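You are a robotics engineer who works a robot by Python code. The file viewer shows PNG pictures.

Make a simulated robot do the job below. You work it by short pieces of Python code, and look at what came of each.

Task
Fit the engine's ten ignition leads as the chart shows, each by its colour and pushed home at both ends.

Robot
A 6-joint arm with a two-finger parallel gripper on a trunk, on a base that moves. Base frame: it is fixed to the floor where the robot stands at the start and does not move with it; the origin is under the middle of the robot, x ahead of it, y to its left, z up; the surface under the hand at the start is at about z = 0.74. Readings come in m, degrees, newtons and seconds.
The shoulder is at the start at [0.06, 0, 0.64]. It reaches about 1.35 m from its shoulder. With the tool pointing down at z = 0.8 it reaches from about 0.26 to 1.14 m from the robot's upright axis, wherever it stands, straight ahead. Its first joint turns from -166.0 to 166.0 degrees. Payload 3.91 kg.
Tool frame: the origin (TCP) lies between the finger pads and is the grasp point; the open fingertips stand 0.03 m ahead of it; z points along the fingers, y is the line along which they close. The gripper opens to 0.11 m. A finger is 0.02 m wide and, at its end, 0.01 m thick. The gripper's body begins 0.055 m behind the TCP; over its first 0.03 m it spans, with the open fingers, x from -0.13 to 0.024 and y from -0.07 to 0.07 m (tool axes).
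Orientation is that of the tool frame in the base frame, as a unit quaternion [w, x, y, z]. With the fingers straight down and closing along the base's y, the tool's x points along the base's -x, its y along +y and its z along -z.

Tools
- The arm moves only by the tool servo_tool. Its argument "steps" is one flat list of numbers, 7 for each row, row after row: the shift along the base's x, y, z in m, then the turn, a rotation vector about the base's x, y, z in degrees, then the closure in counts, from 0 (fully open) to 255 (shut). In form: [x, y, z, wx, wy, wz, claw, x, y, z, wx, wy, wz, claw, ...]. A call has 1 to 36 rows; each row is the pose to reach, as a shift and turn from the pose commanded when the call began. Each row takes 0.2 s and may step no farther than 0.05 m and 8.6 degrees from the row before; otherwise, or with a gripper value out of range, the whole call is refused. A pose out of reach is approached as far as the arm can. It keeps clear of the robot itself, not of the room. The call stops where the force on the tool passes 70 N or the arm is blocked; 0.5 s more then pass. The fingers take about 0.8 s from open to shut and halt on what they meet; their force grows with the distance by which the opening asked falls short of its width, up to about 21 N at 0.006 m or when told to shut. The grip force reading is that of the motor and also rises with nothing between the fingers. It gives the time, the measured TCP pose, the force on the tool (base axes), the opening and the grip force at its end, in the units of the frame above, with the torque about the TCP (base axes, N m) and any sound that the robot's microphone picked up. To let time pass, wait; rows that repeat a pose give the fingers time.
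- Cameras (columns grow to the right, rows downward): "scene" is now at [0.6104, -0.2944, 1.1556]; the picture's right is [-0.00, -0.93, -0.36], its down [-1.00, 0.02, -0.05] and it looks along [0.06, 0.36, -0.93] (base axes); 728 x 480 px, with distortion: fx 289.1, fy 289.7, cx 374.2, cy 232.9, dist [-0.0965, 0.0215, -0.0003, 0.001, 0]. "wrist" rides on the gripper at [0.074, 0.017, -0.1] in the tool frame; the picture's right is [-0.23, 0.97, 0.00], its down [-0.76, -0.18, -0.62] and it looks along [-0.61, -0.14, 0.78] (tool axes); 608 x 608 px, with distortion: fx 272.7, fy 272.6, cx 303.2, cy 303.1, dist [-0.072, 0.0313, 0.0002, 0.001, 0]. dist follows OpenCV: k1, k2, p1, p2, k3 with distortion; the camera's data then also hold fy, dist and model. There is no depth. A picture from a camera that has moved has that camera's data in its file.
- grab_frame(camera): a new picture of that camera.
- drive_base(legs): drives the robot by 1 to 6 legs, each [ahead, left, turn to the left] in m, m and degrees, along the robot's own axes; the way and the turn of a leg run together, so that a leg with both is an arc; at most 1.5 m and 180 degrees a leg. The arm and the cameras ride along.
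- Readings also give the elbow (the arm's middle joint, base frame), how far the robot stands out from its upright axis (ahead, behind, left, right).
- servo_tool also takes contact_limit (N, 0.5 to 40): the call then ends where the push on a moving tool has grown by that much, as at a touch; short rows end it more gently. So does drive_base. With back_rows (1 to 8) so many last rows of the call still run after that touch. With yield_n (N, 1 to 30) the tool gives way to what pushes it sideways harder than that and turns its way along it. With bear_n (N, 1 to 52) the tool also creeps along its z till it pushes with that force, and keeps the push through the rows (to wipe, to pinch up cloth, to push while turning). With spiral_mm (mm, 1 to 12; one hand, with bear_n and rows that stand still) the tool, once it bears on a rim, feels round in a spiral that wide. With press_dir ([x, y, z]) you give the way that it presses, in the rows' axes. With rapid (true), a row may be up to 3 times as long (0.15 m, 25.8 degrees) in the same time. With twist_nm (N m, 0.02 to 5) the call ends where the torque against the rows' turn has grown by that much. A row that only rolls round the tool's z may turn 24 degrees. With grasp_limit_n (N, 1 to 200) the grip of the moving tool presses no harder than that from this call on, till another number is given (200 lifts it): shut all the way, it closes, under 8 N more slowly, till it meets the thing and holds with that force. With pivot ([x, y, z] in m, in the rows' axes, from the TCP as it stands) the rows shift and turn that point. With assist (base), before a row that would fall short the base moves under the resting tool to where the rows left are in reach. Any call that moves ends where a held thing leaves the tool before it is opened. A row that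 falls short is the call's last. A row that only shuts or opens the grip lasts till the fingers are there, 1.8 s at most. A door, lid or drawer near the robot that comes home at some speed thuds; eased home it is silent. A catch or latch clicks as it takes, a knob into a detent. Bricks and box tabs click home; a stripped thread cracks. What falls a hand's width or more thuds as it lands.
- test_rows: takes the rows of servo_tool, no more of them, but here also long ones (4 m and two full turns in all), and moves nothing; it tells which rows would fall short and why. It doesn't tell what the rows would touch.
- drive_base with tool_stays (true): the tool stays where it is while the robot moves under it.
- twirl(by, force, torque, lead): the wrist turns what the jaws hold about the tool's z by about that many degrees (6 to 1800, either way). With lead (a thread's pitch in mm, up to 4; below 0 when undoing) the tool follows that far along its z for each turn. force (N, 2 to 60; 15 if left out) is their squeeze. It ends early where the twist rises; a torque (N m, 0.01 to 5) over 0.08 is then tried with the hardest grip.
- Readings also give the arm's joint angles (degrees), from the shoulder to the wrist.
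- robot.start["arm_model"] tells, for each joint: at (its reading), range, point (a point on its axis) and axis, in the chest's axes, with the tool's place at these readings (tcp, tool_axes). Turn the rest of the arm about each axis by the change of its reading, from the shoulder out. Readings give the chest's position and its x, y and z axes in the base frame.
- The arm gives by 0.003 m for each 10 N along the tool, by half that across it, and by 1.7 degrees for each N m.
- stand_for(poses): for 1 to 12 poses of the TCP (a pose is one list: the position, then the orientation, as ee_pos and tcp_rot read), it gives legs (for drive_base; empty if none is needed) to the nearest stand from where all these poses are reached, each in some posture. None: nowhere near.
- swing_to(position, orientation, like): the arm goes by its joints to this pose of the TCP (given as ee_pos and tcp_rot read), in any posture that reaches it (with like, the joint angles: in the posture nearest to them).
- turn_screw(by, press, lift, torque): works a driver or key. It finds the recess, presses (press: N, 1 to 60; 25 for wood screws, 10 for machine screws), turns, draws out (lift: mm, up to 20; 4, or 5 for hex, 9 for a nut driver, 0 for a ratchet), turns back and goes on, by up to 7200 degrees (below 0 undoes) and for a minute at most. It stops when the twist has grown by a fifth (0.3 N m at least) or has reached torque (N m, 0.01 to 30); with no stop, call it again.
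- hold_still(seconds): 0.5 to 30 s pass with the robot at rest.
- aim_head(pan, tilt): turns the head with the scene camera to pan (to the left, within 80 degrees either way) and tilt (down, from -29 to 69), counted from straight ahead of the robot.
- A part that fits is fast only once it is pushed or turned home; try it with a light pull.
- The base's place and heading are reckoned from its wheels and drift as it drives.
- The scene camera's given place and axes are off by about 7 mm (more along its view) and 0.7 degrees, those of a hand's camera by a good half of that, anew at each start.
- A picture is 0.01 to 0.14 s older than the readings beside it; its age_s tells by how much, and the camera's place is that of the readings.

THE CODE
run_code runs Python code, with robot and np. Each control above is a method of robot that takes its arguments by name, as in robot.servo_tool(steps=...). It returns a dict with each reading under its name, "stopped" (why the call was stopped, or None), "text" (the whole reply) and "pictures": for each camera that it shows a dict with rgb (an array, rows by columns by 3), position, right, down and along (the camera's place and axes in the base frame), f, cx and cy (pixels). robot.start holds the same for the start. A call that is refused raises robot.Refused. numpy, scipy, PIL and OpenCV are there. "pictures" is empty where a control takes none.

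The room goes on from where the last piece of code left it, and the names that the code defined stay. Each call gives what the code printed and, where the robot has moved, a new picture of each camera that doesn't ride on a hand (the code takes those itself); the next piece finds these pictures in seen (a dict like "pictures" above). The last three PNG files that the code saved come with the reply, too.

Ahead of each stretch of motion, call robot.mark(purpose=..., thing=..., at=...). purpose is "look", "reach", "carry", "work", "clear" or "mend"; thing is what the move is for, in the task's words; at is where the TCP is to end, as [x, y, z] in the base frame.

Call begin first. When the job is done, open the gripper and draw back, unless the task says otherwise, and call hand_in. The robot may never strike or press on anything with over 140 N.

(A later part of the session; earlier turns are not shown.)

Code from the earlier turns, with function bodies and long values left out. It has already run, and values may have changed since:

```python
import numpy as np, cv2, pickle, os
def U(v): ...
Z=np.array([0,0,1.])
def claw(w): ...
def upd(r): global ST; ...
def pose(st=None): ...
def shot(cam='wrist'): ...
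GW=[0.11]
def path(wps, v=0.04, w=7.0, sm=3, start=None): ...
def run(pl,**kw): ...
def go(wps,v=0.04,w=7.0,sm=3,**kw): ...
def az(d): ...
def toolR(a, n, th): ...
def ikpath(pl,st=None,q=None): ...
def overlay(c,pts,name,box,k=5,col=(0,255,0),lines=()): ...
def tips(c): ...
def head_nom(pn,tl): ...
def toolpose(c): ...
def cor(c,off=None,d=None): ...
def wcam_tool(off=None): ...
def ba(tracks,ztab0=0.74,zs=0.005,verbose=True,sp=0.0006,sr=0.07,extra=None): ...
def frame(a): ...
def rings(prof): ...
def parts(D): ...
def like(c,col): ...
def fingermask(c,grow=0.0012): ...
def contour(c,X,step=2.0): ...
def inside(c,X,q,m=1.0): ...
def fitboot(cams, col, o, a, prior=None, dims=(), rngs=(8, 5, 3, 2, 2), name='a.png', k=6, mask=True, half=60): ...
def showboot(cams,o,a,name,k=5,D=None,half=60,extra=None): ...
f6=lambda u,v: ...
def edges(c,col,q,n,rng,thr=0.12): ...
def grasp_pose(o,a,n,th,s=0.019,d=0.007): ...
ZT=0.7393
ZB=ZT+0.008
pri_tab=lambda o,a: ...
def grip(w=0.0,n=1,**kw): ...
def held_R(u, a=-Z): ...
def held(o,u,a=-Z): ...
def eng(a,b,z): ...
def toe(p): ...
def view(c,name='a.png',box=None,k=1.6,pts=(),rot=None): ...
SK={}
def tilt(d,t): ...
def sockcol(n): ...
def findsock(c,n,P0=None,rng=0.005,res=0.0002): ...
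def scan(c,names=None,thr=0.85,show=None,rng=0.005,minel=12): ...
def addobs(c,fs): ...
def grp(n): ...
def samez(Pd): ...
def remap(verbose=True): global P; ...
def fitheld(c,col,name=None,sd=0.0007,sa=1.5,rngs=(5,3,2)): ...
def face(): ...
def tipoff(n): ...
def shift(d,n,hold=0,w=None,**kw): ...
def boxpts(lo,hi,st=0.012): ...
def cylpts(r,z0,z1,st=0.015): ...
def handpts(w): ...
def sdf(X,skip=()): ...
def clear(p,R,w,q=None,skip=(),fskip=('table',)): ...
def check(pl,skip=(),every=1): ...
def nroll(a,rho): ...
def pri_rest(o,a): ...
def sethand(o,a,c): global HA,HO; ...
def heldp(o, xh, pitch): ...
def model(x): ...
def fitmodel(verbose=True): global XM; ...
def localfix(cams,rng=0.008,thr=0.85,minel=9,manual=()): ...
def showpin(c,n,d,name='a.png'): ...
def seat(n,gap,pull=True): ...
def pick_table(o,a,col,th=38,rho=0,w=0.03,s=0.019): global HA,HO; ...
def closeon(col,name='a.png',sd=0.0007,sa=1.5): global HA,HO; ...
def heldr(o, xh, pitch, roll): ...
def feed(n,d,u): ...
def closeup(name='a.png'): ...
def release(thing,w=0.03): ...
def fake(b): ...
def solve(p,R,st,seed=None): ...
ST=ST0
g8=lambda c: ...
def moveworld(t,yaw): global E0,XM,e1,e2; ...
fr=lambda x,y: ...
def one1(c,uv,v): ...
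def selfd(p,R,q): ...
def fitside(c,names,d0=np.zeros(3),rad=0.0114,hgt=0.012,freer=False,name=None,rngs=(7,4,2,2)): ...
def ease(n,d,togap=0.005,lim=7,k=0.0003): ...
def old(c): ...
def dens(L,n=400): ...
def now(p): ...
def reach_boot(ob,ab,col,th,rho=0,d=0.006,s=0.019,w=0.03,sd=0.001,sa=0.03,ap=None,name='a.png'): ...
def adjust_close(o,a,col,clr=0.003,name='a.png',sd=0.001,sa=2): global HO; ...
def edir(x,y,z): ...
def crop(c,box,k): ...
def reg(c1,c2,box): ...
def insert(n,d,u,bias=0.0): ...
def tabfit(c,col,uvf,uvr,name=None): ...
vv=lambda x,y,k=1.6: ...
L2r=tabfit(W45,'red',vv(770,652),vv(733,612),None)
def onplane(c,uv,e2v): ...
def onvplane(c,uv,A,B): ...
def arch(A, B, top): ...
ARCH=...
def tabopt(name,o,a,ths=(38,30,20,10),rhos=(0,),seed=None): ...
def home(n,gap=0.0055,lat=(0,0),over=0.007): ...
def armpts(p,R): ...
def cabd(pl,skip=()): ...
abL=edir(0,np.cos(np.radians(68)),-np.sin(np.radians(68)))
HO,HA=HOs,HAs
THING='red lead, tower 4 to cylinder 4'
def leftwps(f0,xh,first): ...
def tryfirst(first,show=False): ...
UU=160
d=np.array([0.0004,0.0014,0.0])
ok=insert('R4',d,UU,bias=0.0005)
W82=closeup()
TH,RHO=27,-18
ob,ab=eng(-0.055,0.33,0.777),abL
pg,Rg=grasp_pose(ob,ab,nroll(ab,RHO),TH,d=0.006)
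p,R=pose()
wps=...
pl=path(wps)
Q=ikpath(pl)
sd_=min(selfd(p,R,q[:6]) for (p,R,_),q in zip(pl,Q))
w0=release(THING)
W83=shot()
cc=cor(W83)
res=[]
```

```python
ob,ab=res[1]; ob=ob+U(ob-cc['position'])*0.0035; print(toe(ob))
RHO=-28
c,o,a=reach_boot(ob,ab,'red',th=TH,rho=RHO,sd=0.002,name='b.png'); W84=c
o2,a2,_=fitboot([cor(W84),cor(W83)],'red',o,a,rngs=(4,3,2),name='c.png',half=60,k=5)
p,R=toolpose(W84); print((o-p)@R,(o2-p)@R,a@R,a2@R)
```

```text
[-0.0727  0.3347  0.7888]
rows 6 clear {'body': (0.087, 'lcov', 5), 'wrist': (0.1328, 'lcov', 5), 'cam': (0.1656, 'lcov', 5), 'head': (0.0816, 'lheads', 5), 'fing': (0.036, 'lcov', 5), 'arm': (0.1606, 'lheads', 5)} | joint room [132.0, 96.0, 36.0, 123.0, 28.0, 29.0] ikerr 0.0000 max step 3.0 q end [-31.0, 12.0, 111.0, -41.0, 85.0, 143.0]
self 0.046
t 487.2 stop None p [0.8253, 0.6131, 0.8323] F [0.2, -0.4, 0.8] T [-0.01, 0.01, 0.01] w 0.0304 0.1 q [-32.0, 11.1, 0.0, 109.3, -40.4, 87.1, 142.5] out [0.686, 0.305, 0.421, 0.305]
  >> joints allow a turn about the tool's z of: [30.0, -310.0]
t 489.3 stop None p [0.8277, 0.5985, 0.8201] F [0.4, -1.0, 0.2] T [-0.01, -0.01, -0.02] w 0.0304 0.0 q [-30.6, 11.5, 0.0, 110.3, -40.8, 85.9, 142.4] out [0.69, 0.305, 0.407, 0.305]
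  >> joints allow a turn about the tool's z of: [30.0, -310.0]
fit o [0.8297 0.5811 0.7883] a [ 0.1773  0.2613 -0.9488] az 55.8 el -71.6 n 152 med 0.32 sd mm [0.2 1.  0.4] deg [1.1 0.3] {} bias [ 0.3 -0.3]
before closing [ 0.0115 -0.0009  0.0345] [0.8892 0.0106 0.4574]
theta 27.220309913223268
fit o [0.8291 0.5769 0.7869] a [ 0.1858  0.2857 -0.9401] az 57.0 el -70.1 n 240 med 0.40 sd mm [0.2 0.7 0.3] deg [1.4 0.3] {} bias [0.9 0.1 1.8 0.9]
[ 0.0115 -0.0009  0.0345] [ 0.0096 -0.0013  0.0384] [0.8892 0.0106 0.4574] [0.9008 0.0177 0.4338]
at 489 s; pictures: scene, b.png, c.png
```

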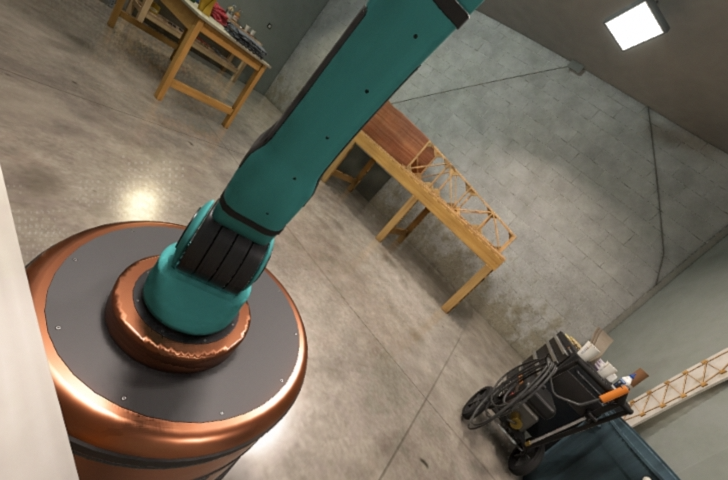

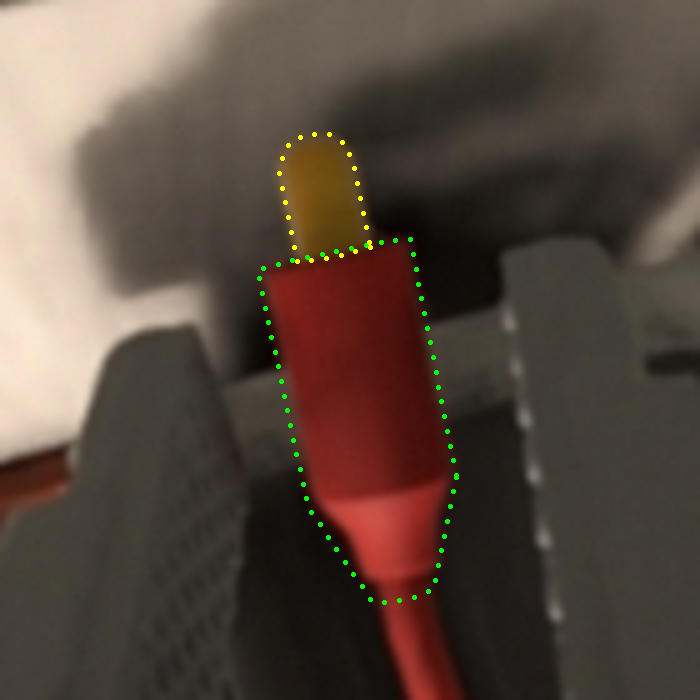

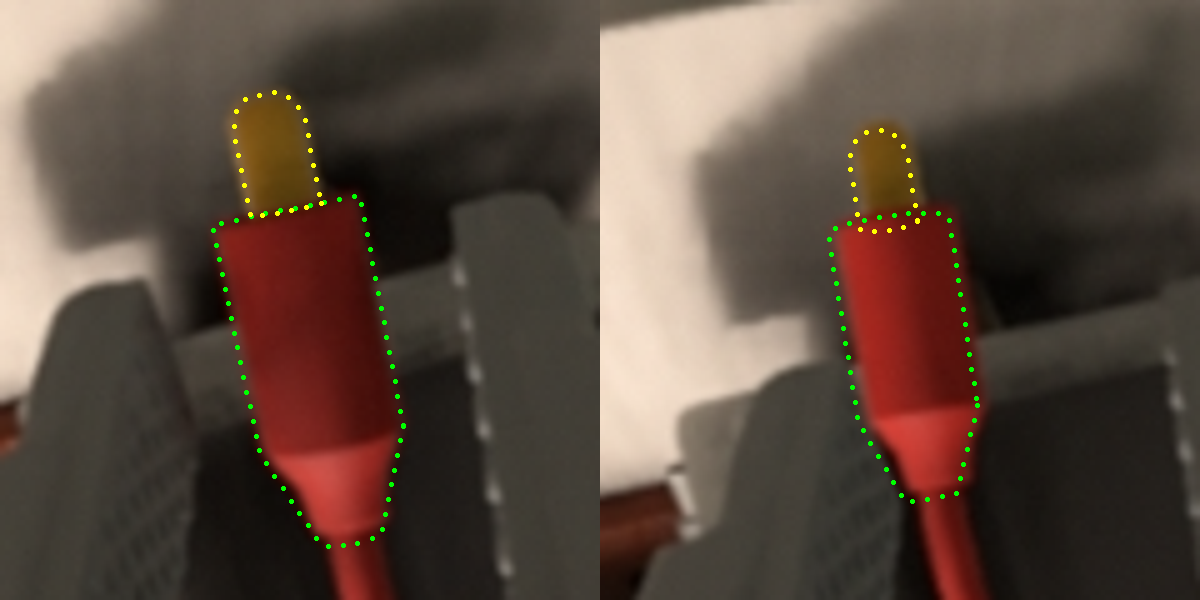

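```python
p,R=pose(); dv=R@np.array([-0.0015,-0.001,0.0047])
r=upd(robot.servo_tool(steps=[*dv,0,0,0,claw(0.026),*dv,0,0,0,claw(0.023)])); GW[0]=0.023
HO=np.array([0.0112,0,0.0332]); HA=U(np.array([0.895,0,0.446]))
c=closeon('red','a.png',0.0012,2); print(HO,HA,ST['gripper_width'],'corner',-(np.array([0.01,0,0.03])-HO)@HA)
```

```text
t 490.4 stop None p [0.8278, 0.5946, 0.8168] F [-0.1, 0.4, -0.1] T [-0.01, 0.0, 0.0] w 0.0153 20.9 q [-30.3, 11.3, 0.0, 111.0, -41.1, 85.3, 142.8] out [0.689, 0.305, 0.402, 0.305]
  >> mean force: [-0.15, -0.08, -0.38] | joints allow a turn about the tool's z of: [30.0, -310.0]
fit o [0.8313 0.5782 0.7862] a [ 0.2002  0.2795 -0.939 ] az 54.4 el -69.9 n 75 med 0.18 sd mm [0.2 1.  0.4] deg [1.4 0.5] {} bias [ 0.  -0.1]
in tool [0.0116 0.0005 0.0329] [0.8986 0.0284 0.4379] shift mm (a,n,y) [0.2 0.5 0.5] lean [0.5 1.6]
[0.0114 0.     0.0333] [0.895 0.    0.446] 0.0153 corner 0.0027118661288695173
at 490 s; pictures: scene, a.png
```

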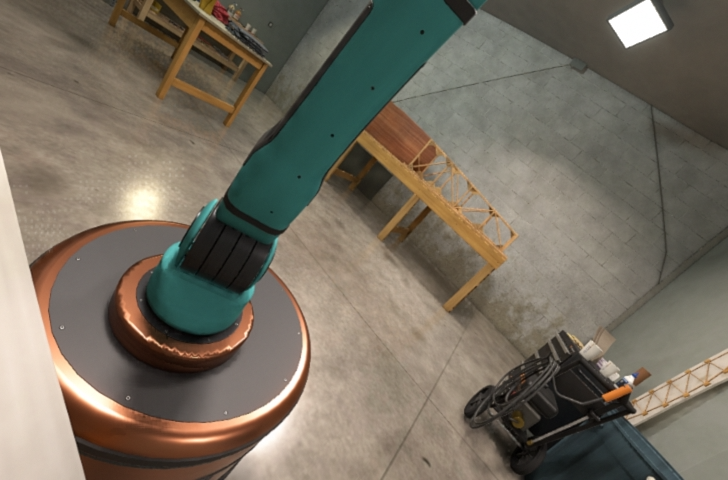

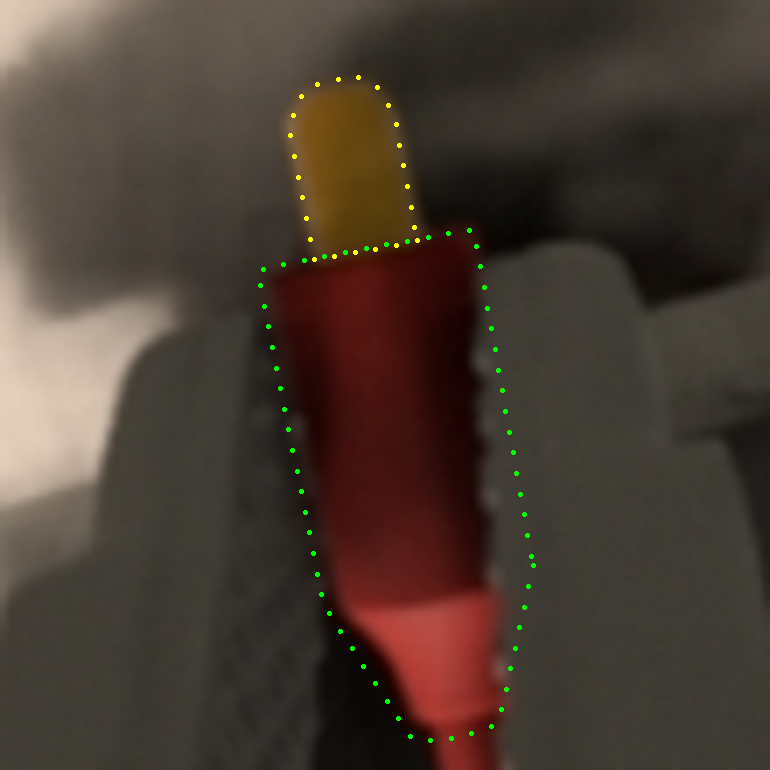

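```python
UU=96; p,R=pose()
wps=[(p+0.07*Z+0.006*edir(0,1,0),R,0),(*heldp(eng(-.068,.335,.97),96,66),0),(*heldp(eng(-.055,.285,1.085),95,58),0),(*heldp(eng(-.005,.26,1.115),94,62),0),(*heldp(eng(.035,.24,1.045),95,80),0),(*held(SK['r4']+0.045*Z,UU),0)]
pl=path(wps,v=0.035); check(pl); cabd(pl); Q=ikpath(pl); sd_=min(selfd(p,R,q[:6]) for (p,R,_),q in zip(pl,Q)); print(sd_, clear(*held(SK['r4'],UU),0.03)); cabd([(*held(SK['r4'],UU),0.03)])
```

```text
rows 18 clear {'body': (0.0556, 'b2', 17), 'wrist': (0.1212, 'b2', 17), 'cam': (0.0971, 'lcov', 17), 'head': (0.0858, 'lheads', 0), 'fing': (0.0217, 'b2', 17), 'arm': (0.154, 'b2', 17)} | joint room [134.0, 86.0, 37.0, 103.0, 15.0, 30.0] ikerr 0.0001 max step 7.0 q end [-21.0, 8.0, 102.0, -61.0, 92.0, 114.0]
cables {'B2': (0.028, 'fing', 16)}
0.043 {'body': (0.0355, 'b2'), 'wrist': (0.1006, 'b2'), 'cam': (0.0741, 'lcov'), 'head': (0.0673, 'b2'), 'fing': (0.0056, 'r4')}
cables {'B2': (0.021, 'fing', 0)}
at 490 s; pictures: none, as the robot has not moved
```

```python
robot.mark(purpose='carry',thing=THING,at=pl[-1][0].tolist())
r=run(pl); W85=shot(); d1=localfix([W85],thr=0.7); ho,ha=fitheld(W85,'red',name='c.png',sd=0.002); view(W85,'a.png')
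ds=fitside(W85,['r4','b2','b4'],d1,rad=0.0111,name='b.png')
```

```text
t 494.6 stop None p [0.8933, 0.4654, 0.9854] F [-0.2, -0.1, -0.7] T [0.04, 0.0, 0.01] w 0.0153 20.9 q [-20.6, 7.9, 0.0, 101.8, -60.3, 92.6, 113.5] out [0.753, 0.305, 0.305, 0.305]
  >> joints allow a turn about the tool's z of: [50.0, -280.0]
{'r4': (0.94, [-1.6, -1.8])}
true minus read, mm [ 1.5  0.2 -0.6] sd [0.3 2.4 0.9] rot [ 0. -0.  0.] res [0.]
fit o [0.8964 0.4393 0.9603] a [-0.0023  0.0002 -1.    ] az 174.1 el -89.9 n 79 med 0.16 sd mm [0.1 1.5 0.2] deg [1.2 0.5] {} bias [-0.4 -0.5]
in tool [0.0105 0.0004 0.0348] [0.8934 0.0017 0.4492] shift mm (a,n,y) [-0.1 -1.7  0.4] lean [-0.2  0.1]
side fix mm [ 2.2  0.4 -0.1] sd [0.1 0.2 0.2] bias 1.03 dr 0.0 n [68, 53, 43] med 0.57
at 495 s; pictures: scene, c.png, a.png, b.png
```

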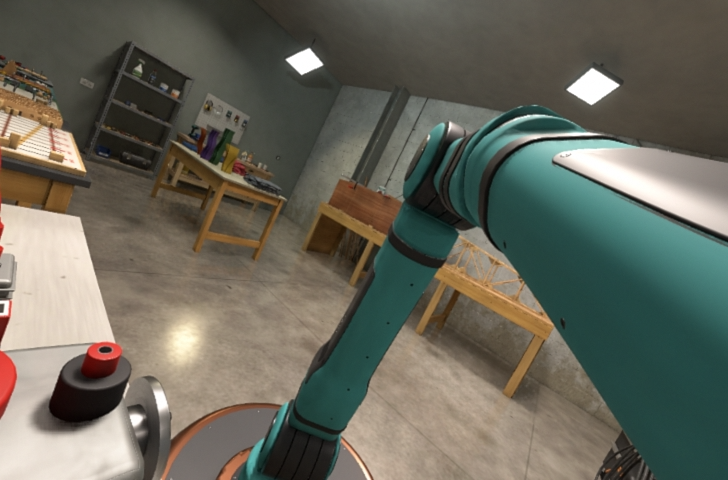

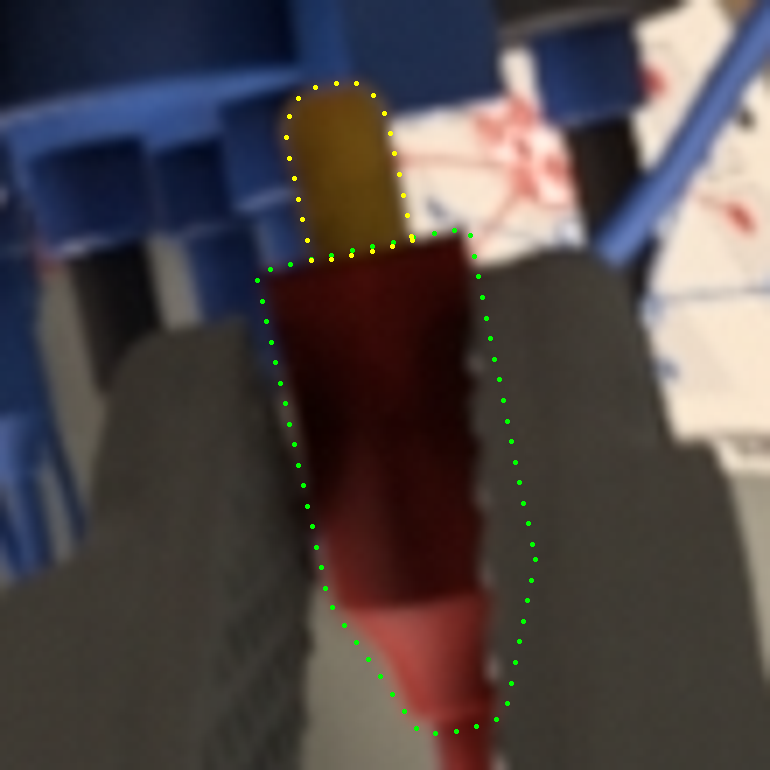

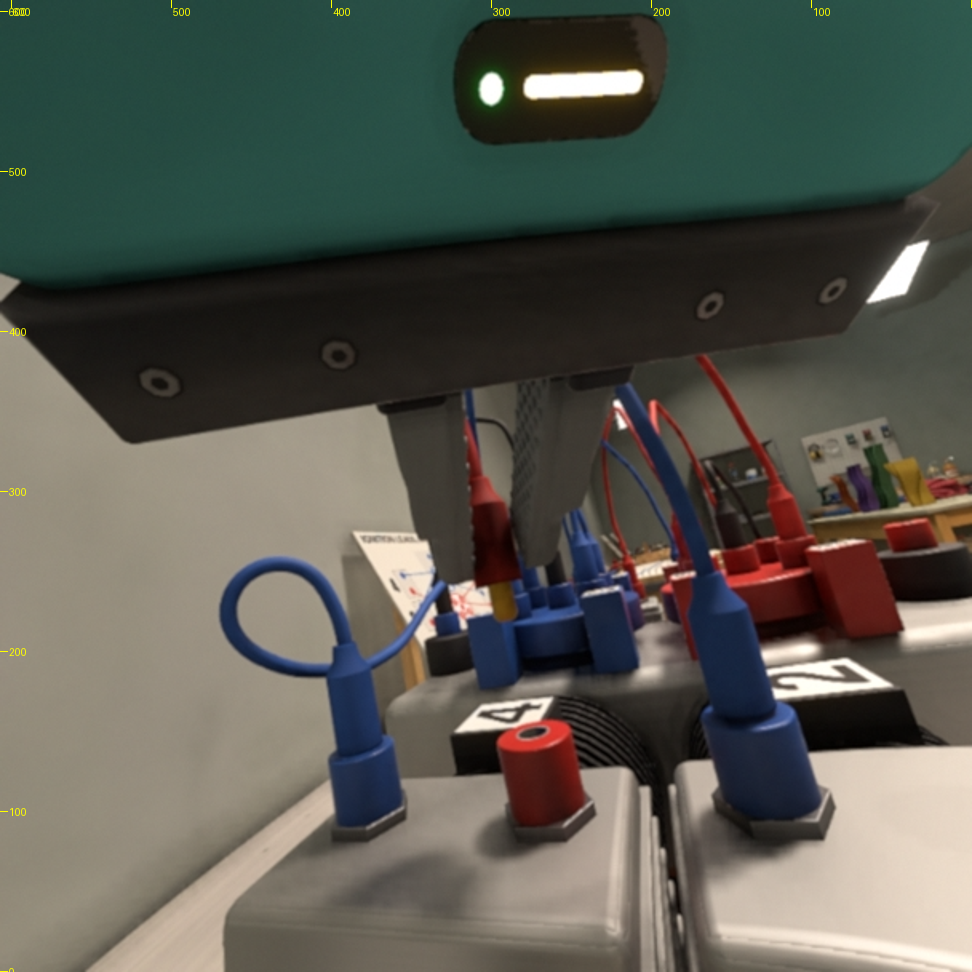

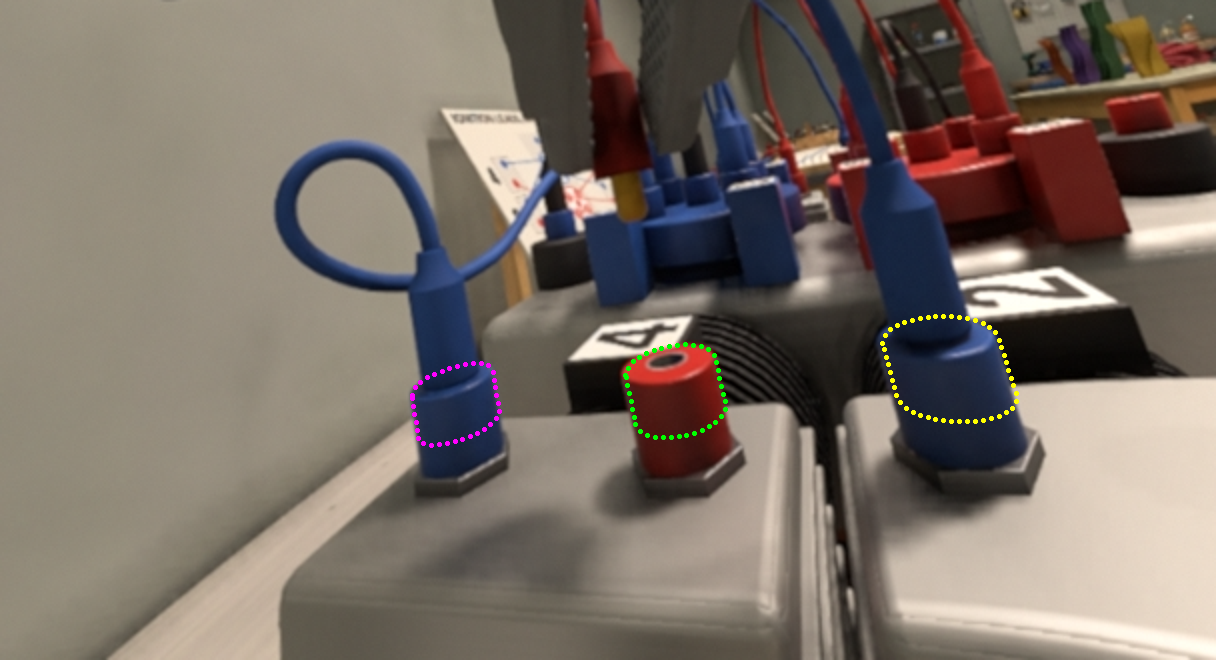

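```python
HO=np.array([0.0109,0.0002,0.0342])
d=np.array([0.0018,0.0004,-0.0003])
ok=insert('r4',d,UU,bias=0.0009); print(ok); W86=closeup()
p,R=toolpose(W86); print((p+R@HO-SK['r4'])*1e3)
```

```text
t 495.7 stop None p [0.8927, 0.465, 0.9565] F [0.8, -0.6, -0.8] T [-0.05, -0.01, 0.01] w 0.0153 21.1 q [-20.8, 8.6, 0.0, 104.2, -60.6, 91.4, 116.3] out [0.751, 0.305, 0.305, 0.305]
  >> joints allow a turn about the tool's z of: [50.0, -280.0]
t 496.8 stop None p [0.8928, 0.4671, 0.945] F [-0.3, -0.5, 3.0] T [-0.13, -0.02, -0.05] w 0.0153 21.1 q [-20.9, 9.1, 0.0, 104.9, -60.8, 91.1, 117.5] out [0.751, 0.305, 0.305, 0.305]
  >> joints allow a turn about the tool's z of: [50.0, -290.0]
gap mm 6.2
t 498.2 stop None p [0.893, 0.4672, 0.9385] F [0.0, 0.5, 20.6] T [-0.65, -0.09, 0.0] w 0.0153 20.6 q [-21.1, 9.5, 0.0, 105.5, -61.6, 91.0, 118.5] out [0.751, 0.305, 0.306, 0.305]
  >> joints allow a turn about the tool's z of: [50.0, -290.0] | heard: snap
t 499.4 stop None p [0.8937, 0.467, 0.939] F [-1.7, 1.5, -5.8] T [0.12, 0.08, -0.05] w 0.0153 21.1 q [-20.9, 9.2, 0.0, 105.2, -60.3, 90.7, 117.7] out [0.752, 0.305, 0.305, 0.305]
  >> mean force: [-1.79, 1.52, -4.99] | joints allow a turn about the tool's z of: [50.0, -290.0]
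rose mm 0.5
True
[-0.7058  0.5364  0.2726]
at 499 s; pictures: scene, a.png
```

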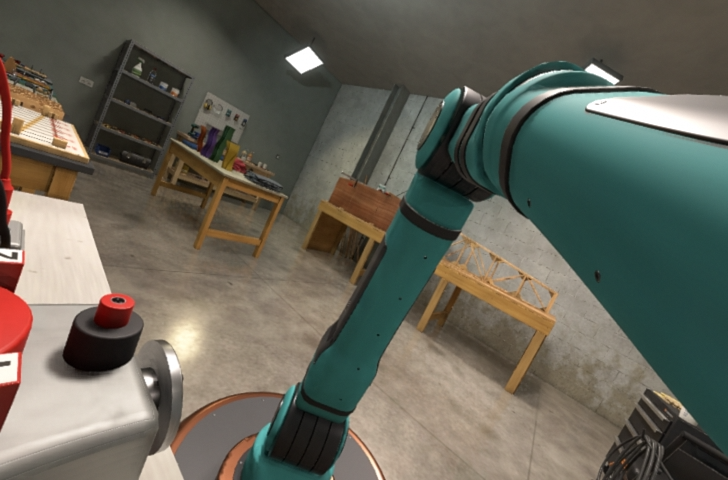

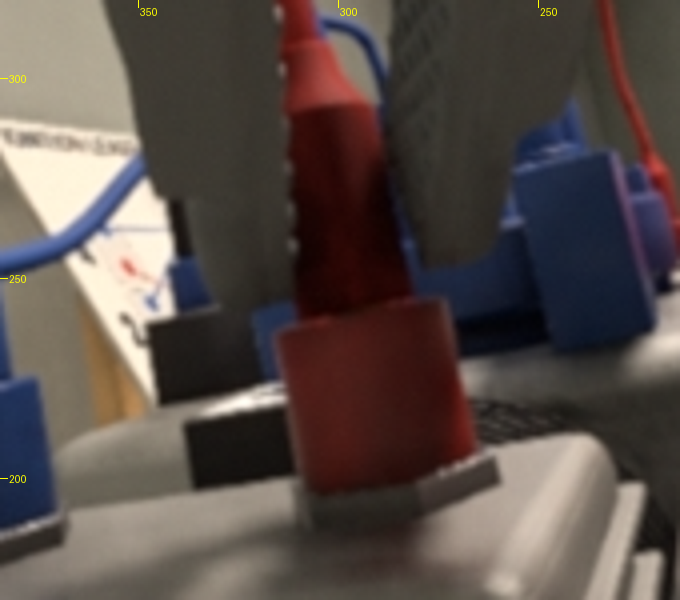

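```python
ARCH['R4']=arch(SK['R4'],SK['r4'],1.11)
o,a=L2r; mid=o-a*0.014
def dragpose(xh,th,rho,w=0.03):
    aa=az(xh); n=Z*np.cos(np.radians(rho))+az(160)*np.sin(np.radians(rho)); n=U(n-aa*(n@aa))
    R=toolR(aa,n,th); F=handpts(w)['fing']@R.T; tipc=R@np.array([np.sign(th)*0.0095*min(1,abs(th)/15),0,0.03])
    p=mid-tipc; p[2]=ZT+0.0015-F[:,2].min(); return p,R
for xh,th,rho in [(250,-38,0),(250,-38,12),(235,-38,0),(235,-38,10),(228,-38,8),(228,-30,8),(228,-20,10),(220,-38,0),(50,38,8),(45,38,0)]:
    P_=dragpose(xh,th,rho); q=ikpath(path([(eng(-.2,.2,1.1),toolR(az(130),Z,-40),0.03),(eng(-.22,-.3,1.1),toolR(az(190 if xh>100 else 120),Z,-30),0.03),(P_[0]+0.12*Z,P_[1],0.03),(*P_,0.03)]))[-1]
    print((xh,th,rho),np.round(q[:6]),selfd(*P_,q[:6]),{k:v for k,v in clear(*P_,0.03,q[:6]).items() if v[0]<0.06},end=' '); cabd([(*P_,0.03)])
```

```text
(250, -38, 0) [  49.   38.   73.   33.   91. -125.] 0.035 {'body': (-0.004, 'chart'), 'wrist': (0.0183, 'chart'), 'cam': (0.0401, 'table'), 'head': (-0.0102, 'chart'), 'fing': (0.0327, 'chart'), 'arm': (0.0353, 'chart')} cables {'B1': (0.015, 'arm', 0), 'R3': (0.048, 'arm', 0), 'R1': (0.011, 'arm', 0)}
(250, -38, 12) [  50.   34.   78.   38.   82. -136.] 0.039 {'body': (0.0077, 'chart'), 'wrist': (0.043, 'chart'), 'cam': (0.0419, 'table'), 'head': (0.0147, 'chart'), 'fing': (0.0349, 'chart')} cables {'B1': (0.027, 'arm', 0), 'R3': (0.061, 'arm', 0), 'R1': (0.023, 'arm', 0)}
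(235, -38, 0) [  49.   34.   79.   37.   81. -116.] 0.046 {'body': (0.0097, 'chart'), 'wrist': (0.0453, 'chart'), 'cam': (0.0401, 'table'), 'head': (0.0001, 'chart'), 'fing': (0.0378, 'chart')} cables {'B1': (0.025, 'arm', 0), 'R3': (0.059, 'arm', 0), 'R1': (0.022, 'arm', 0)}
(235, -38, 10) [  50.   31.   84.   41.   73. -125.] 0.048 {'body': (0.023, 'chart'), 'cam': (0.0429, 'table'), 'head': (0.0208, 'chart'), 'fing': (0.041, 'chart')} cables {'B1': (0.03, 'arm', 0), 'R3': (0.064, 'arm', 0), 'R1': (0.027, 'arm', 0)}
(228, -38, 8) [  50.   30.   86.   42.   70. -118.] 0.052 {'body': (0.0268, 'chart'), 'cam': (0.0433, 'table'), 'head': (0.0217, 'chart'), 'fing': (0.043, 'chart')} cables {'B1': (0.03, 'arm', 0), 'R3': (0.064, 'arm', 0), 'R1': (0.027, 'arm', 0)}
(228, -30, 8) [  48.   29.   86.   34.   66. -113.] 0.055 {'body': (0.0234, 'chart'), 'head': (0.017, 'chart'), 'fing': (0.0422, 'chart')} cables {'B1': (0.014, 'arm', 0), 'R3': (0.047, 'arm', 0), 'R1': (0.016, 'arm', 0)}
(228, -20, 10) [  46.   27.   87.   24.   61. -107.] 0.057 {'body': (0.0214, 'chart'), 'head': (0.0143, 'chart'), 'fing': (0.0419, 'chart'), 'arm': (0.0575, 'r3')} cables {'B1': (-0.006, 'arm', 0), 'B3': (0.051, 'arm', 0), 'R3': (0.023, 'arm', 0), 'R1': (0.002, 'arm', 0)}
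(220, -38, 0) [  50.   30.   85.   41.   71. -107.] 0.054 {'body': (0.0265, 'chart'), 'cam': (0.0401, 'table'), 'head': (0.0104, 'chart'), 'fing': (0.0444, 'chart')} cables {'B1': (0.029, 'arm', 0), 'R3': (0.062, 'arm', 0), 'R1': (0.026, 'arm', 0)}
(50, 38, 8) [50. 31. 85. 41. 71. 60.] 0.057 {'body': (0.0249, 'chart'), 'cam': (0.0551, 'chart'), 'head': (0.0065, 'table'), 'fing': (0.0422, 'chart')} cables {'B1': (0.03, 'arm', 0), 'R3': (0.064, 'arm', 0), 'R1': (0.027, 'arm', 0)}
(45, 38, 0) [50. 32. 83. 40. 74. 70.] 0.057 {'body': (0.0205, 'chart'), 'cam': (0.0386, 'chart'), 'head': (0.0133, 'table'), 'fing': (0.042, 'chart')} cables {'B1': (0.028, 'arm', 0), 'R3': (0.062, 'arm', 0), 'R1': (0.025, 'arm', 0)}
at 499 s; pictures: none, as the robot has not moved
```

```python
def dragpose(xh,th,rho,w=0.03,mid=mid):
    aa=az(xh); n=Z*np.cos(np.radians(rho))+az(160)*np.sin(np.radians(rho)); n=U(n-aa*(n@aa))
    R=toolR(aa,n,th); F=handpts(w)['fing']@R.T; tipc=R@np.array([-np.sign(th)*0.0095,0,0.03])
    p=mid-tipc; p[2]=ZT+0.001-F[:,2].min(); return p,R
pd_,Rd=dragpose(232,-41,9)
print(clear(pd_,Rd,0.034)); cabd([(pd_,Rd,0.034)])
p,R=pose(); w0=(p-0.05*R[:,2]+[0,0,0.02],R,0.028)
wps=[w0,(eng(-.07,.34,1.04),toolR(az(108),Z,-50),0.03),(eng(-.2,.18,1.10),toolR(az(135),Z,-35),0.032),(eng(-.22,-.1,1.10),toolR(az(175),Z,-30),0.034),(eng(-.15,-.38,1.02),toolR(az(208),Z,-35),0.034),(eng(.08,-.43,.91),toolR(az(226),Z,-40),0.034),(pd_+0.045*Z-0.025*Rd[:,2],Rd,0.034,0.03)]
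pl=path(wps,v=0.048); check(pl); cabd(pl[2:]); Q=ikpath(pl); sd_=min(selfd(p,R,q[:6]) for (p,R,_),q in zip(pl,Q)); print(sd_); print(np.round(Q[::3],0))
```

```text
{'body': (0.0226, 'chart'), 'wrist': (0.0663, 'chart'), 'cam': (0.0361, 'table'), 'head': (0.0198, 'chart'), 'fing': (0.0375, 'chart')}
cables {'B1': (0.027, 'arm', 0), 'R3': (0.06, 'arm', 0), 'R1': (0.024, 'arm', 0)}
rows 35 clear {'body': (0.0365, 'chart', 34), 'wrist': (0.0945, 'chart', 34), 'cam': (0.0885, 'lcov', 0), 'head': (0.0522, 'chart2', 34), 'fing': (-0.001, 'r4', 0), 'arm': (0.1018, 'b1', 34)} | joint room [92.0, 50.0, 30.0, 104.0, 21.0, 52.0] ikerr 0.0001 max step 23.0 q end [51.0, 29.0, 81.0, 43.0, 78.0, -120.0]
cables {'B1': (0.042, 'arm', 32), 'B2': (0.034, 'fing', 0), 'R1': (0.042, 'arm', 32), 'R4': (0.064, 'fing', 0)}
0.042
[[ -22.    9.  104.  -60.   92.  117.    0.]
 [ -29.    4.  100.  -52.   93.  109.    0.]
 [ -29.  -10.  106.  -43.   85.   92.    0.]
 [ -20.  -26.  113.  -31.   76.   63.    0.]
 [  13.  -34.  117.   -5.   66.    8.    0.]
 [  50.  -30.  115.   24.   75.  -51.    0.]
 [  67.  -17.  111.   33.   82.  -85.    0.]
 [  72.   -2.  103.   35.   88. -105.    0.]
 [  66.   11.   94.   36.   88. -111.    0.]
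 [  61.   22.   85.   38.   88. -115.    0.]
 [  56.   25.   84.   41.   83. -117.    0.]
 [  51.   29.   82.   43.   78. -119.    0.]]
at 499 s; pictures: none, as the robot has not moved
```

```python
w0=release(THING,0.028); p,R=pose(); wps[0]=(p-0.055*R[:,2]+[0,0,0.02],R,0.028)
THING='red lead, tower 2 to cylinder 2'
robot.mark(purpose='reach',thing=THING,at=pd_.tolist())
r=run(path(wps,v=0.048)); W87=shot(); view(W87,'b.png')
o,a,_=fitboot([cor(W87)],'red',*L2r,prior=pri_tab,rngs=(12,8,6,3,2),name='a.png',half=70,k=5); print(toe(o))
```

```text
t 500.9 stop None p [0.8941, 0.4672, 0.9399] F [-0.5, 0.0, -0.3] T [-0.01, -0.03, 0.0] w 0.0282 0.0 q [-20.8, 9.3, 0.0, 105.1, -60.3, 90.8, 117.6] out [0.752, 0.305, 0.305, 0.305]
  >> mean force: [-0.83, 0.29, -0.04] | joints allow a turn about the tool's z of: [50.0, -290.0]
t 509.6 stop None p [0.8831, -0.1535, 0.8384] F [0.8, 0.2, -0.9] T [0.0, 0.01, 0.01] w 0.0336 0.0 q [50.7, 28.5, 0.0, 81.6, 43.1, 78.3, -119.1] out [0.774, 0.305, 0.305, 0.732]
  >> joints allow a turn about the tool's z of: [290.0, -50.0]
fit o [ 0.9049 -0.1468  0.7473] a [-0.3327 -0.943  -0.0104] az 250.6 el -0.6 n 96 med 0.11 sd mm [0.3 0.3 0.3] deg [0.4 0.4] {} bias [-0.3  0.5]
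[ 0.2521 -0.3211  0.7473]
at 510 s; pictures: scene, b.png, a.png
```

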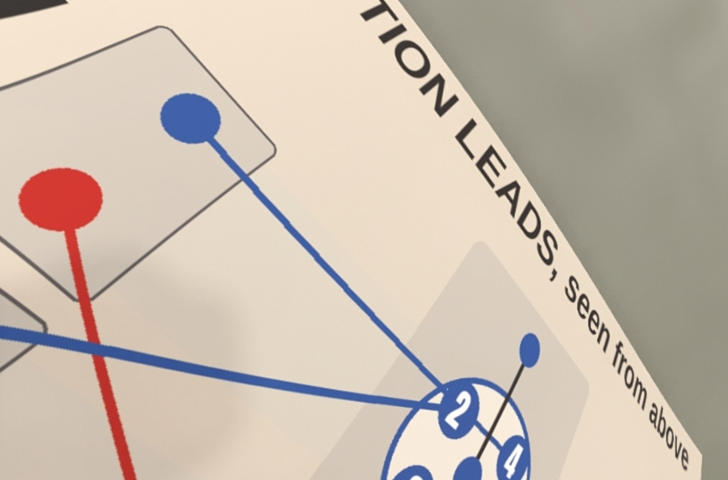

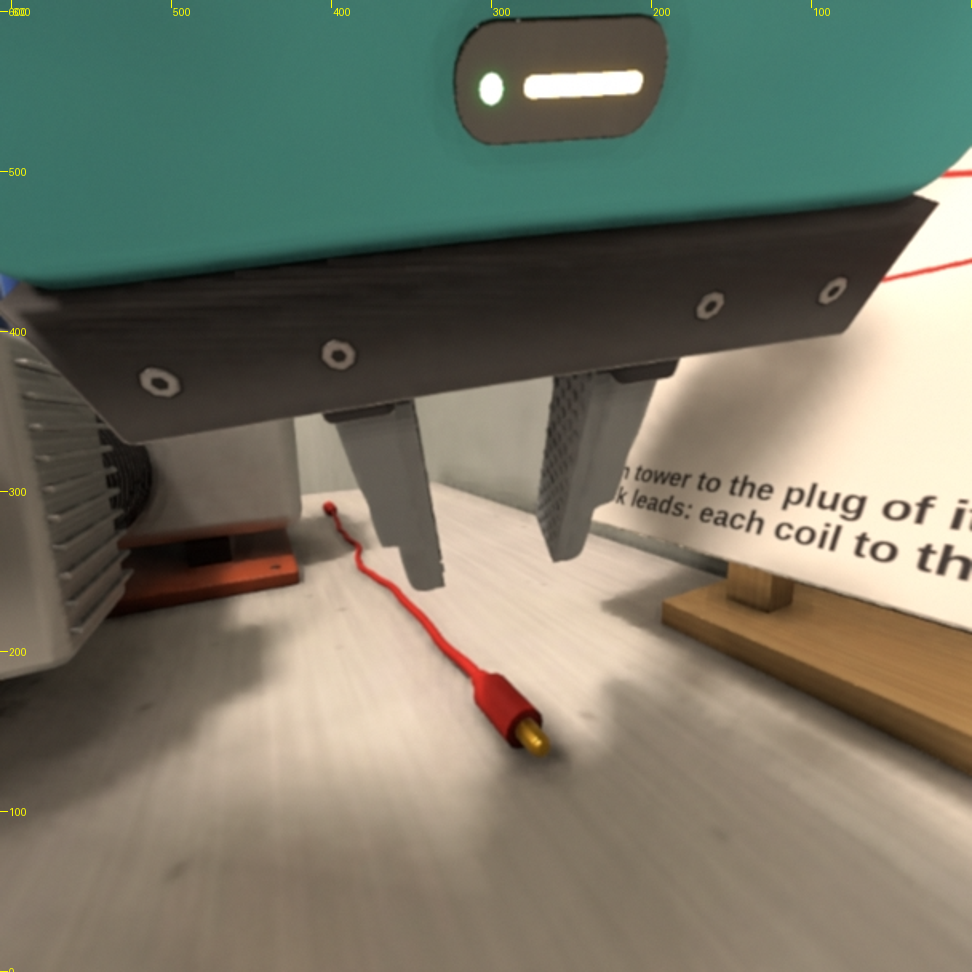

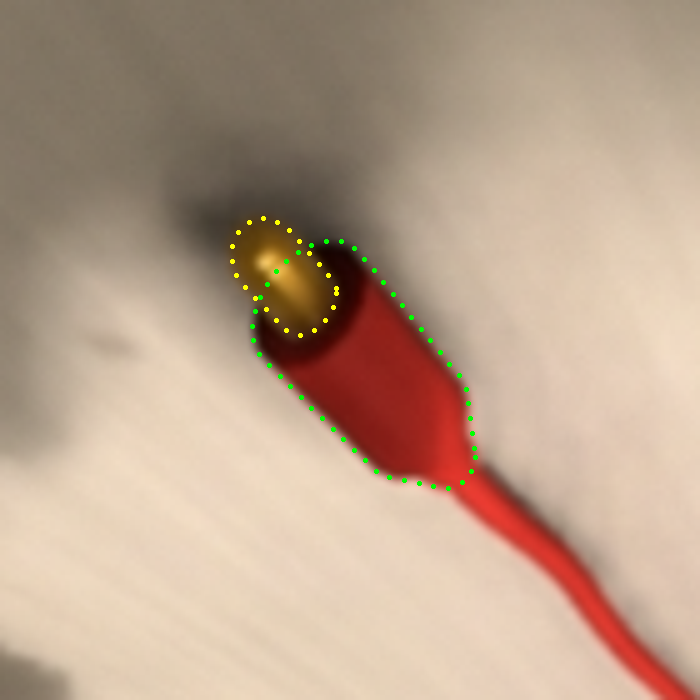

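```python
mid=o-a*0.014
pd_,Rd=dragpose(233,-41,8,0.03,mid); print(clear(pd_,Rd,0.03))
r=go([(pd_+0.012*Z,Rd,0.03)],v=0.02,sm=2); r=shift([0,0,-0.0125],3,contact_limit=3); r=grip(0); W88=closeup()
for ee,xh in(((0.17,-0.72),260),((0.15,-0.74),260),((0.19,-0.72),263)):
    pg,Rg=grasp_pose(eng(*ee,ZB),az(xh),Z,38); q=ikpath(path([(pg+0.1*Z,Rg,0.03),(pg,Rg,0.03)]))[-1,:6]; print(ee,np.round(q),clear(pg,Rg,0.03,q)); cabd([(pg,Rg,0.03)])
```

```text
{'body': (0.0193, 'chart'), 'wrist': (0.0617, 'chart'), 'cam': (0.0358, 'table'), 'head': (0.0158, 'chart'), 'fing': (0.0376, 'chart')}
t 510.8 stop None p [0.8979, -0.1417, 0.7849] F [-0.1, 0.0, 0.2] T [0.0, 0.01, -0.05] w 0.0305 0.1 q [49.3, 30.4, 0.0, 84.1, 43.3, 74.8, -121.9] out [0.79, 0.305, 0.305, 0.721]
  >> joints allow a turn about the tool's z of: [290.0, -50.0]
t 511.8 stop None p [0.8996, -0.1431, 0.7714] F [-0.5, 0.6, -0.6] T [0.0, 0.02, 0.06] w 0.0305 0.1 q [49.3, 30.9, 0.0, 84.7, 43.5, 74.0, -122.7] out [0.791, 0.305, 0.305, 0.721]
  >> joints allow a turn about the tool's z of: [290.0, -50.0]
t 512.4 stop None p [0.9005, -0.141, 0.7724] F [-0.7, 0.0, 2.7] T [0.07, -0.04, -0.01] w 0.0147 20.8 q [49.3, 30.9, 0.0, 84.6, 43.5, 74.2, -122.6] out [0.791, 0.305, 0.305, 0.721]
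  >> mean force: [-0.18, -0.08, 1.49] | joints allow a turn about the tool's z of: [290.0, -50.0]
(0.17, -0.72) [  58.   34.   79.  -37.   42. -116.] {'body': (0.0594, 'table'), 'wrist': (0.0958, 'table'), 'cam': (0.1359, 'table'), 'head': (0.0131, 'table'), 'fing': (0.1197, 'chart'), 'arm': (0.1156, 'r1')}
cables {}
(0.15, -0.74) [  60.   34.   80.  -36.   41. -118.] {'body': (0.0594, 'table'), 'wrist': (0.0958, 'table'), 'cam': (0.1359, 'table'), 'head': (0.0131, 'table'), 'fing': (0.1431, 'chart'), 'arm': (0.1272, 'r1')}
cables {}
(0.19, -0.72) [  57.   35.   77.  -35.   42. -120.] {'body': (0.0594, 'table'), 'wrist': (0.0958, 'table'), 'cam': (0.1328, 'chart'), 'head': (0.0131, 'table'), 'fing': (0.101, 'chart'), 'arm': (0.1105, 'r1')}
cables {}
at 512 s; pictures: scene, a.png
```

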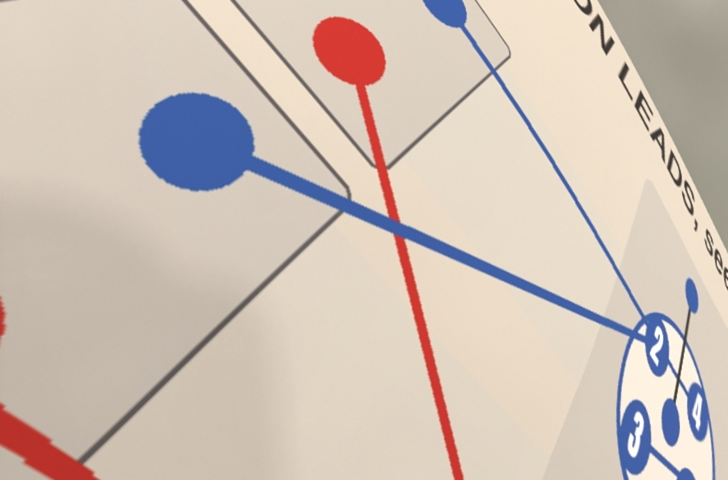

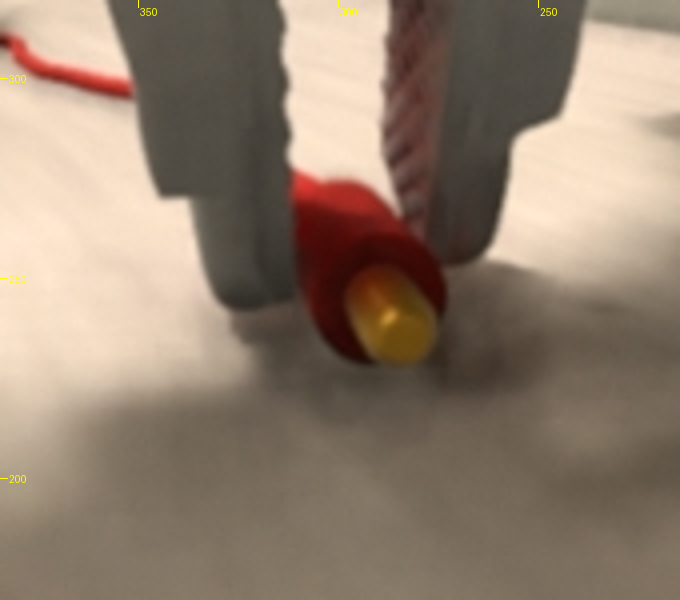

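```python
p,R=pose()
m1=eng(0.185,-0.70,ZB); pe,Re=dragpose(250,-36,0,0.015,m1)
pa,Ra=dragpose(236,-40,7,0.015,eng(0.222,-0.40,ZB)); pb,Rb=dragpose(246,-37,2,0.015,eng(0.2,-0.6,ZB))
wps=[(p+0.008*Z+az(233)*0.01,R,0),(pa+0.012*Z,Ra,0),(pb+0.012*Z,Rb,0),(pe+0.004*Z,Re,0,0.025)]
pl=path(wps,v=0.04); check(pl); cabd(pl); Q=ikpath(pl); sd_=min(selfd(p,R,q[:6]) for (p,R,_),q in zip(pl,Q)); print(sd_); assert sd_>0.025
robot.mark(purpose='carry',thing=THING+', out from behind the engine',at=pe.tolist())
r=run(pl); r=grip(0.036); W89=shot(); view(W89,'b.png')
o,a,_=fitboot([cor(W89)],'red',m1+az(258)*0.014,az(258),prior=pri_tab,rngs=(16,12,8,6,3,2),name='a.png',half=70,k=5); print(toe(o))
```

```text
rows 14 clear {'body': (0.021, 'chart', 0), 'wrist': (0.0616, 'bench', 13), 'cam': (0.0387, 'table', 0), 'head': (0.0178, 'chart', 0), 'fing': (0.047, 'chart', 0), 'arm': (-0.0522, 'table', 13)} | joint room [97.0, 46.0, 3.0, 121.0, -12.0, 42.0] ikerr 0.0010 max step 15.0 q end [67.0, 72.0, 5.0, 29.0, 127.0, -125.0]
cables {'B1': (0.031, 'arm', 0), 'R3': (0.065, 'arm', 0), 'R1': (0.028, 'arm', 0)}
0.013
Traceback (most recent call last):
  File "code187", line 5, in <module>
    pl=path(wps,v=0.04); check(pl); cabd(pl); Q=ikpath(pl); sd_=min(selfd(p,R,q[:6]) for (p,R,_),q in zip(pl,Q)); print(sd_); assert sd_>0.025
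                                                                                                                                     ^^^^^^^^^
AssertionError
at 512 s; pictures: none, as the robot has not moved
```

```python
p,R=pose()
m1=eng(0.075,-0.65,ZB); pe,Re=dragpose(238,-38,0,0.015,m1)
pa,Ra=dragpose(231,-40,7,0.015,eng(0.212,-0.39,ZB)); pb,Rb=dragpose(233,-39,2,0.015,eng(0.11,-0.56,ZB))
wps=[(p+0.008*Z+az(228)*0.01,R,0),(pa+0.012*Z,Ra,0),(pb+0.012*Z,Rb,0),(pe+0.003*Z,Re,0,0.025)]
pl=path(wps,v=0.04); check(pl); cabd(pl); Q=ikpath(pl); sd_=min(selfd(p,R,q[:6]) for (p,R,_),q in zip(pl,Q)); print(sd_)
for xh in(235,245,255):
    pg,Rg=grasp_pose(m1+az(xh)*0.014,az(xh),Z,38); q=ikpath(path([(pg+0.1*Z,Rg,0.03),(pg,Rg,0.03)]))[-1,:6]; print(xh,np.round(q),clear(pg,Rg,0.03,q)); cabd([(pg,Rg,0.03)])
```

```text
rows 14 clear {'body': (0.0225, 'chart', 0), 'wrist': (0.0648, 'chart', 0), 'cam': (0.0387, 'table', 0), 'head': (0.0194, 'chart', 0), 'fing': (0.0482, 'chart', 0), 'arm': (0.076, 'b1', 0)} | joint room [93.0, 75.0, 60.0, 121.0, 15.0, 40.0] ikerr 0.0001 max step 3.0 q end [71.0, 43.0, 62.0, 28.0, 100.0, -132.0]
cables {'B1': (0.031, 'arm', 0), 'R3': (0.065, 'arm', 0), 'R1': (0.028, 'arm', 0)}
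0.024
235 [ 56.  29.  88. -44.  56. -89.] {'body': (0.0594, 'table'), 'wrist': (0.0958, 'table'), 'cam': (0.1359, 'table'), 'head': (0.0131, 'table'), 'fing': (0.1959, 'chart'), 'arm': (0.1092, 'r1')}
cables {}
245 [ 57.  27.  91. -44.  48. -97.] {'body': (0.0594, 'table'), 'wrist': (0.0958, 'table'), 'cam': (0.1359, 'table'), 'head': (0.0131, 'table'), 'fing': (0.2047, 'chart'), 'arm': (0.1112, 'r1')}
cables {}
255 [  58.   25.   94.  -43.   41. -106.] {'body': (0.0594, 'table'), 'wrist': (0.0958, 'table'), 'cam': (0.1359, 'table'), 'head': (0.0131, 'table'), 'fing': (0.2095, 'chart'), 'arm': (0.1151, 'r1')}
cables {}
at 512 s; pictures: none, as the robot has not moved
```

```python
pe,Re=dragpose(233,-37,0,0.015,m1); wps[-1]=(pe+0.003*Z,Re,0,0.025)
pl=path(wps,v=0.04); Q=ikpath(pl); sd_=min(selfd(p,R,q[:6]) for (p,R,_),q in zip(pl,Q)); print(sd_); assert sd_>0.025
robot.mark(purpose='carry',thing=THING+', out from behind the engine',at=pe.tolist())
r=run(pl); r=grip(0.038); W89=shot(); view(W89,'b.png')
o,a,_=fitboot([cor(W89)],'red',m1+az(241)*0.014,az(241),prior=pri_tab,rngs=(16,12,8,6,3,2),name='a.png',half=70,k=5); print(toe(o))
```

```text
0.029
t 515.7 stop None p [0.6182, -0.3999, 0.773] F [4.1, 5.9, 8.2] T [0.34, -0.27, -0.01] w 0.0147 21.1 q [71.5, 41.6, 0.0, 64.9, 30.0, 96.1, -128.7] out [0.536, 0.305, 0.305, 0.978]
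  >> joints allow a turn about the tool's z of: [300.0, -40.0]
t 516.9 stop None p [0.6183, -0.4021, 0.7727] F [-0.5, 0.6, 0.4] T [0.01, 0.01, -0.01] w 0.0384 0.1 q [71.5, 41.6, 0.0, 64.9, 30.0, 96.3, -128.6] out [0.536, 0.305, 0.305, 0.979]
  >> mean force: [0.07, 0.04, 0.02] | joints allow a turn about the tool's z of: [300.0, -40.0]
fit o [ 0.6145 -0.4066  0.7473] a [-0.6051 -0.7961 -0.0075] az 232.8 el -0.4 n 92 med 0.08 sd mm [0.4 0.4 0.3] deg [0.4 0.3] {} bias [-0.6  0. ]
[ 0.0714 -0.6663  0.7473]
at 517 s; pictures: scene, b.png, a.png
```

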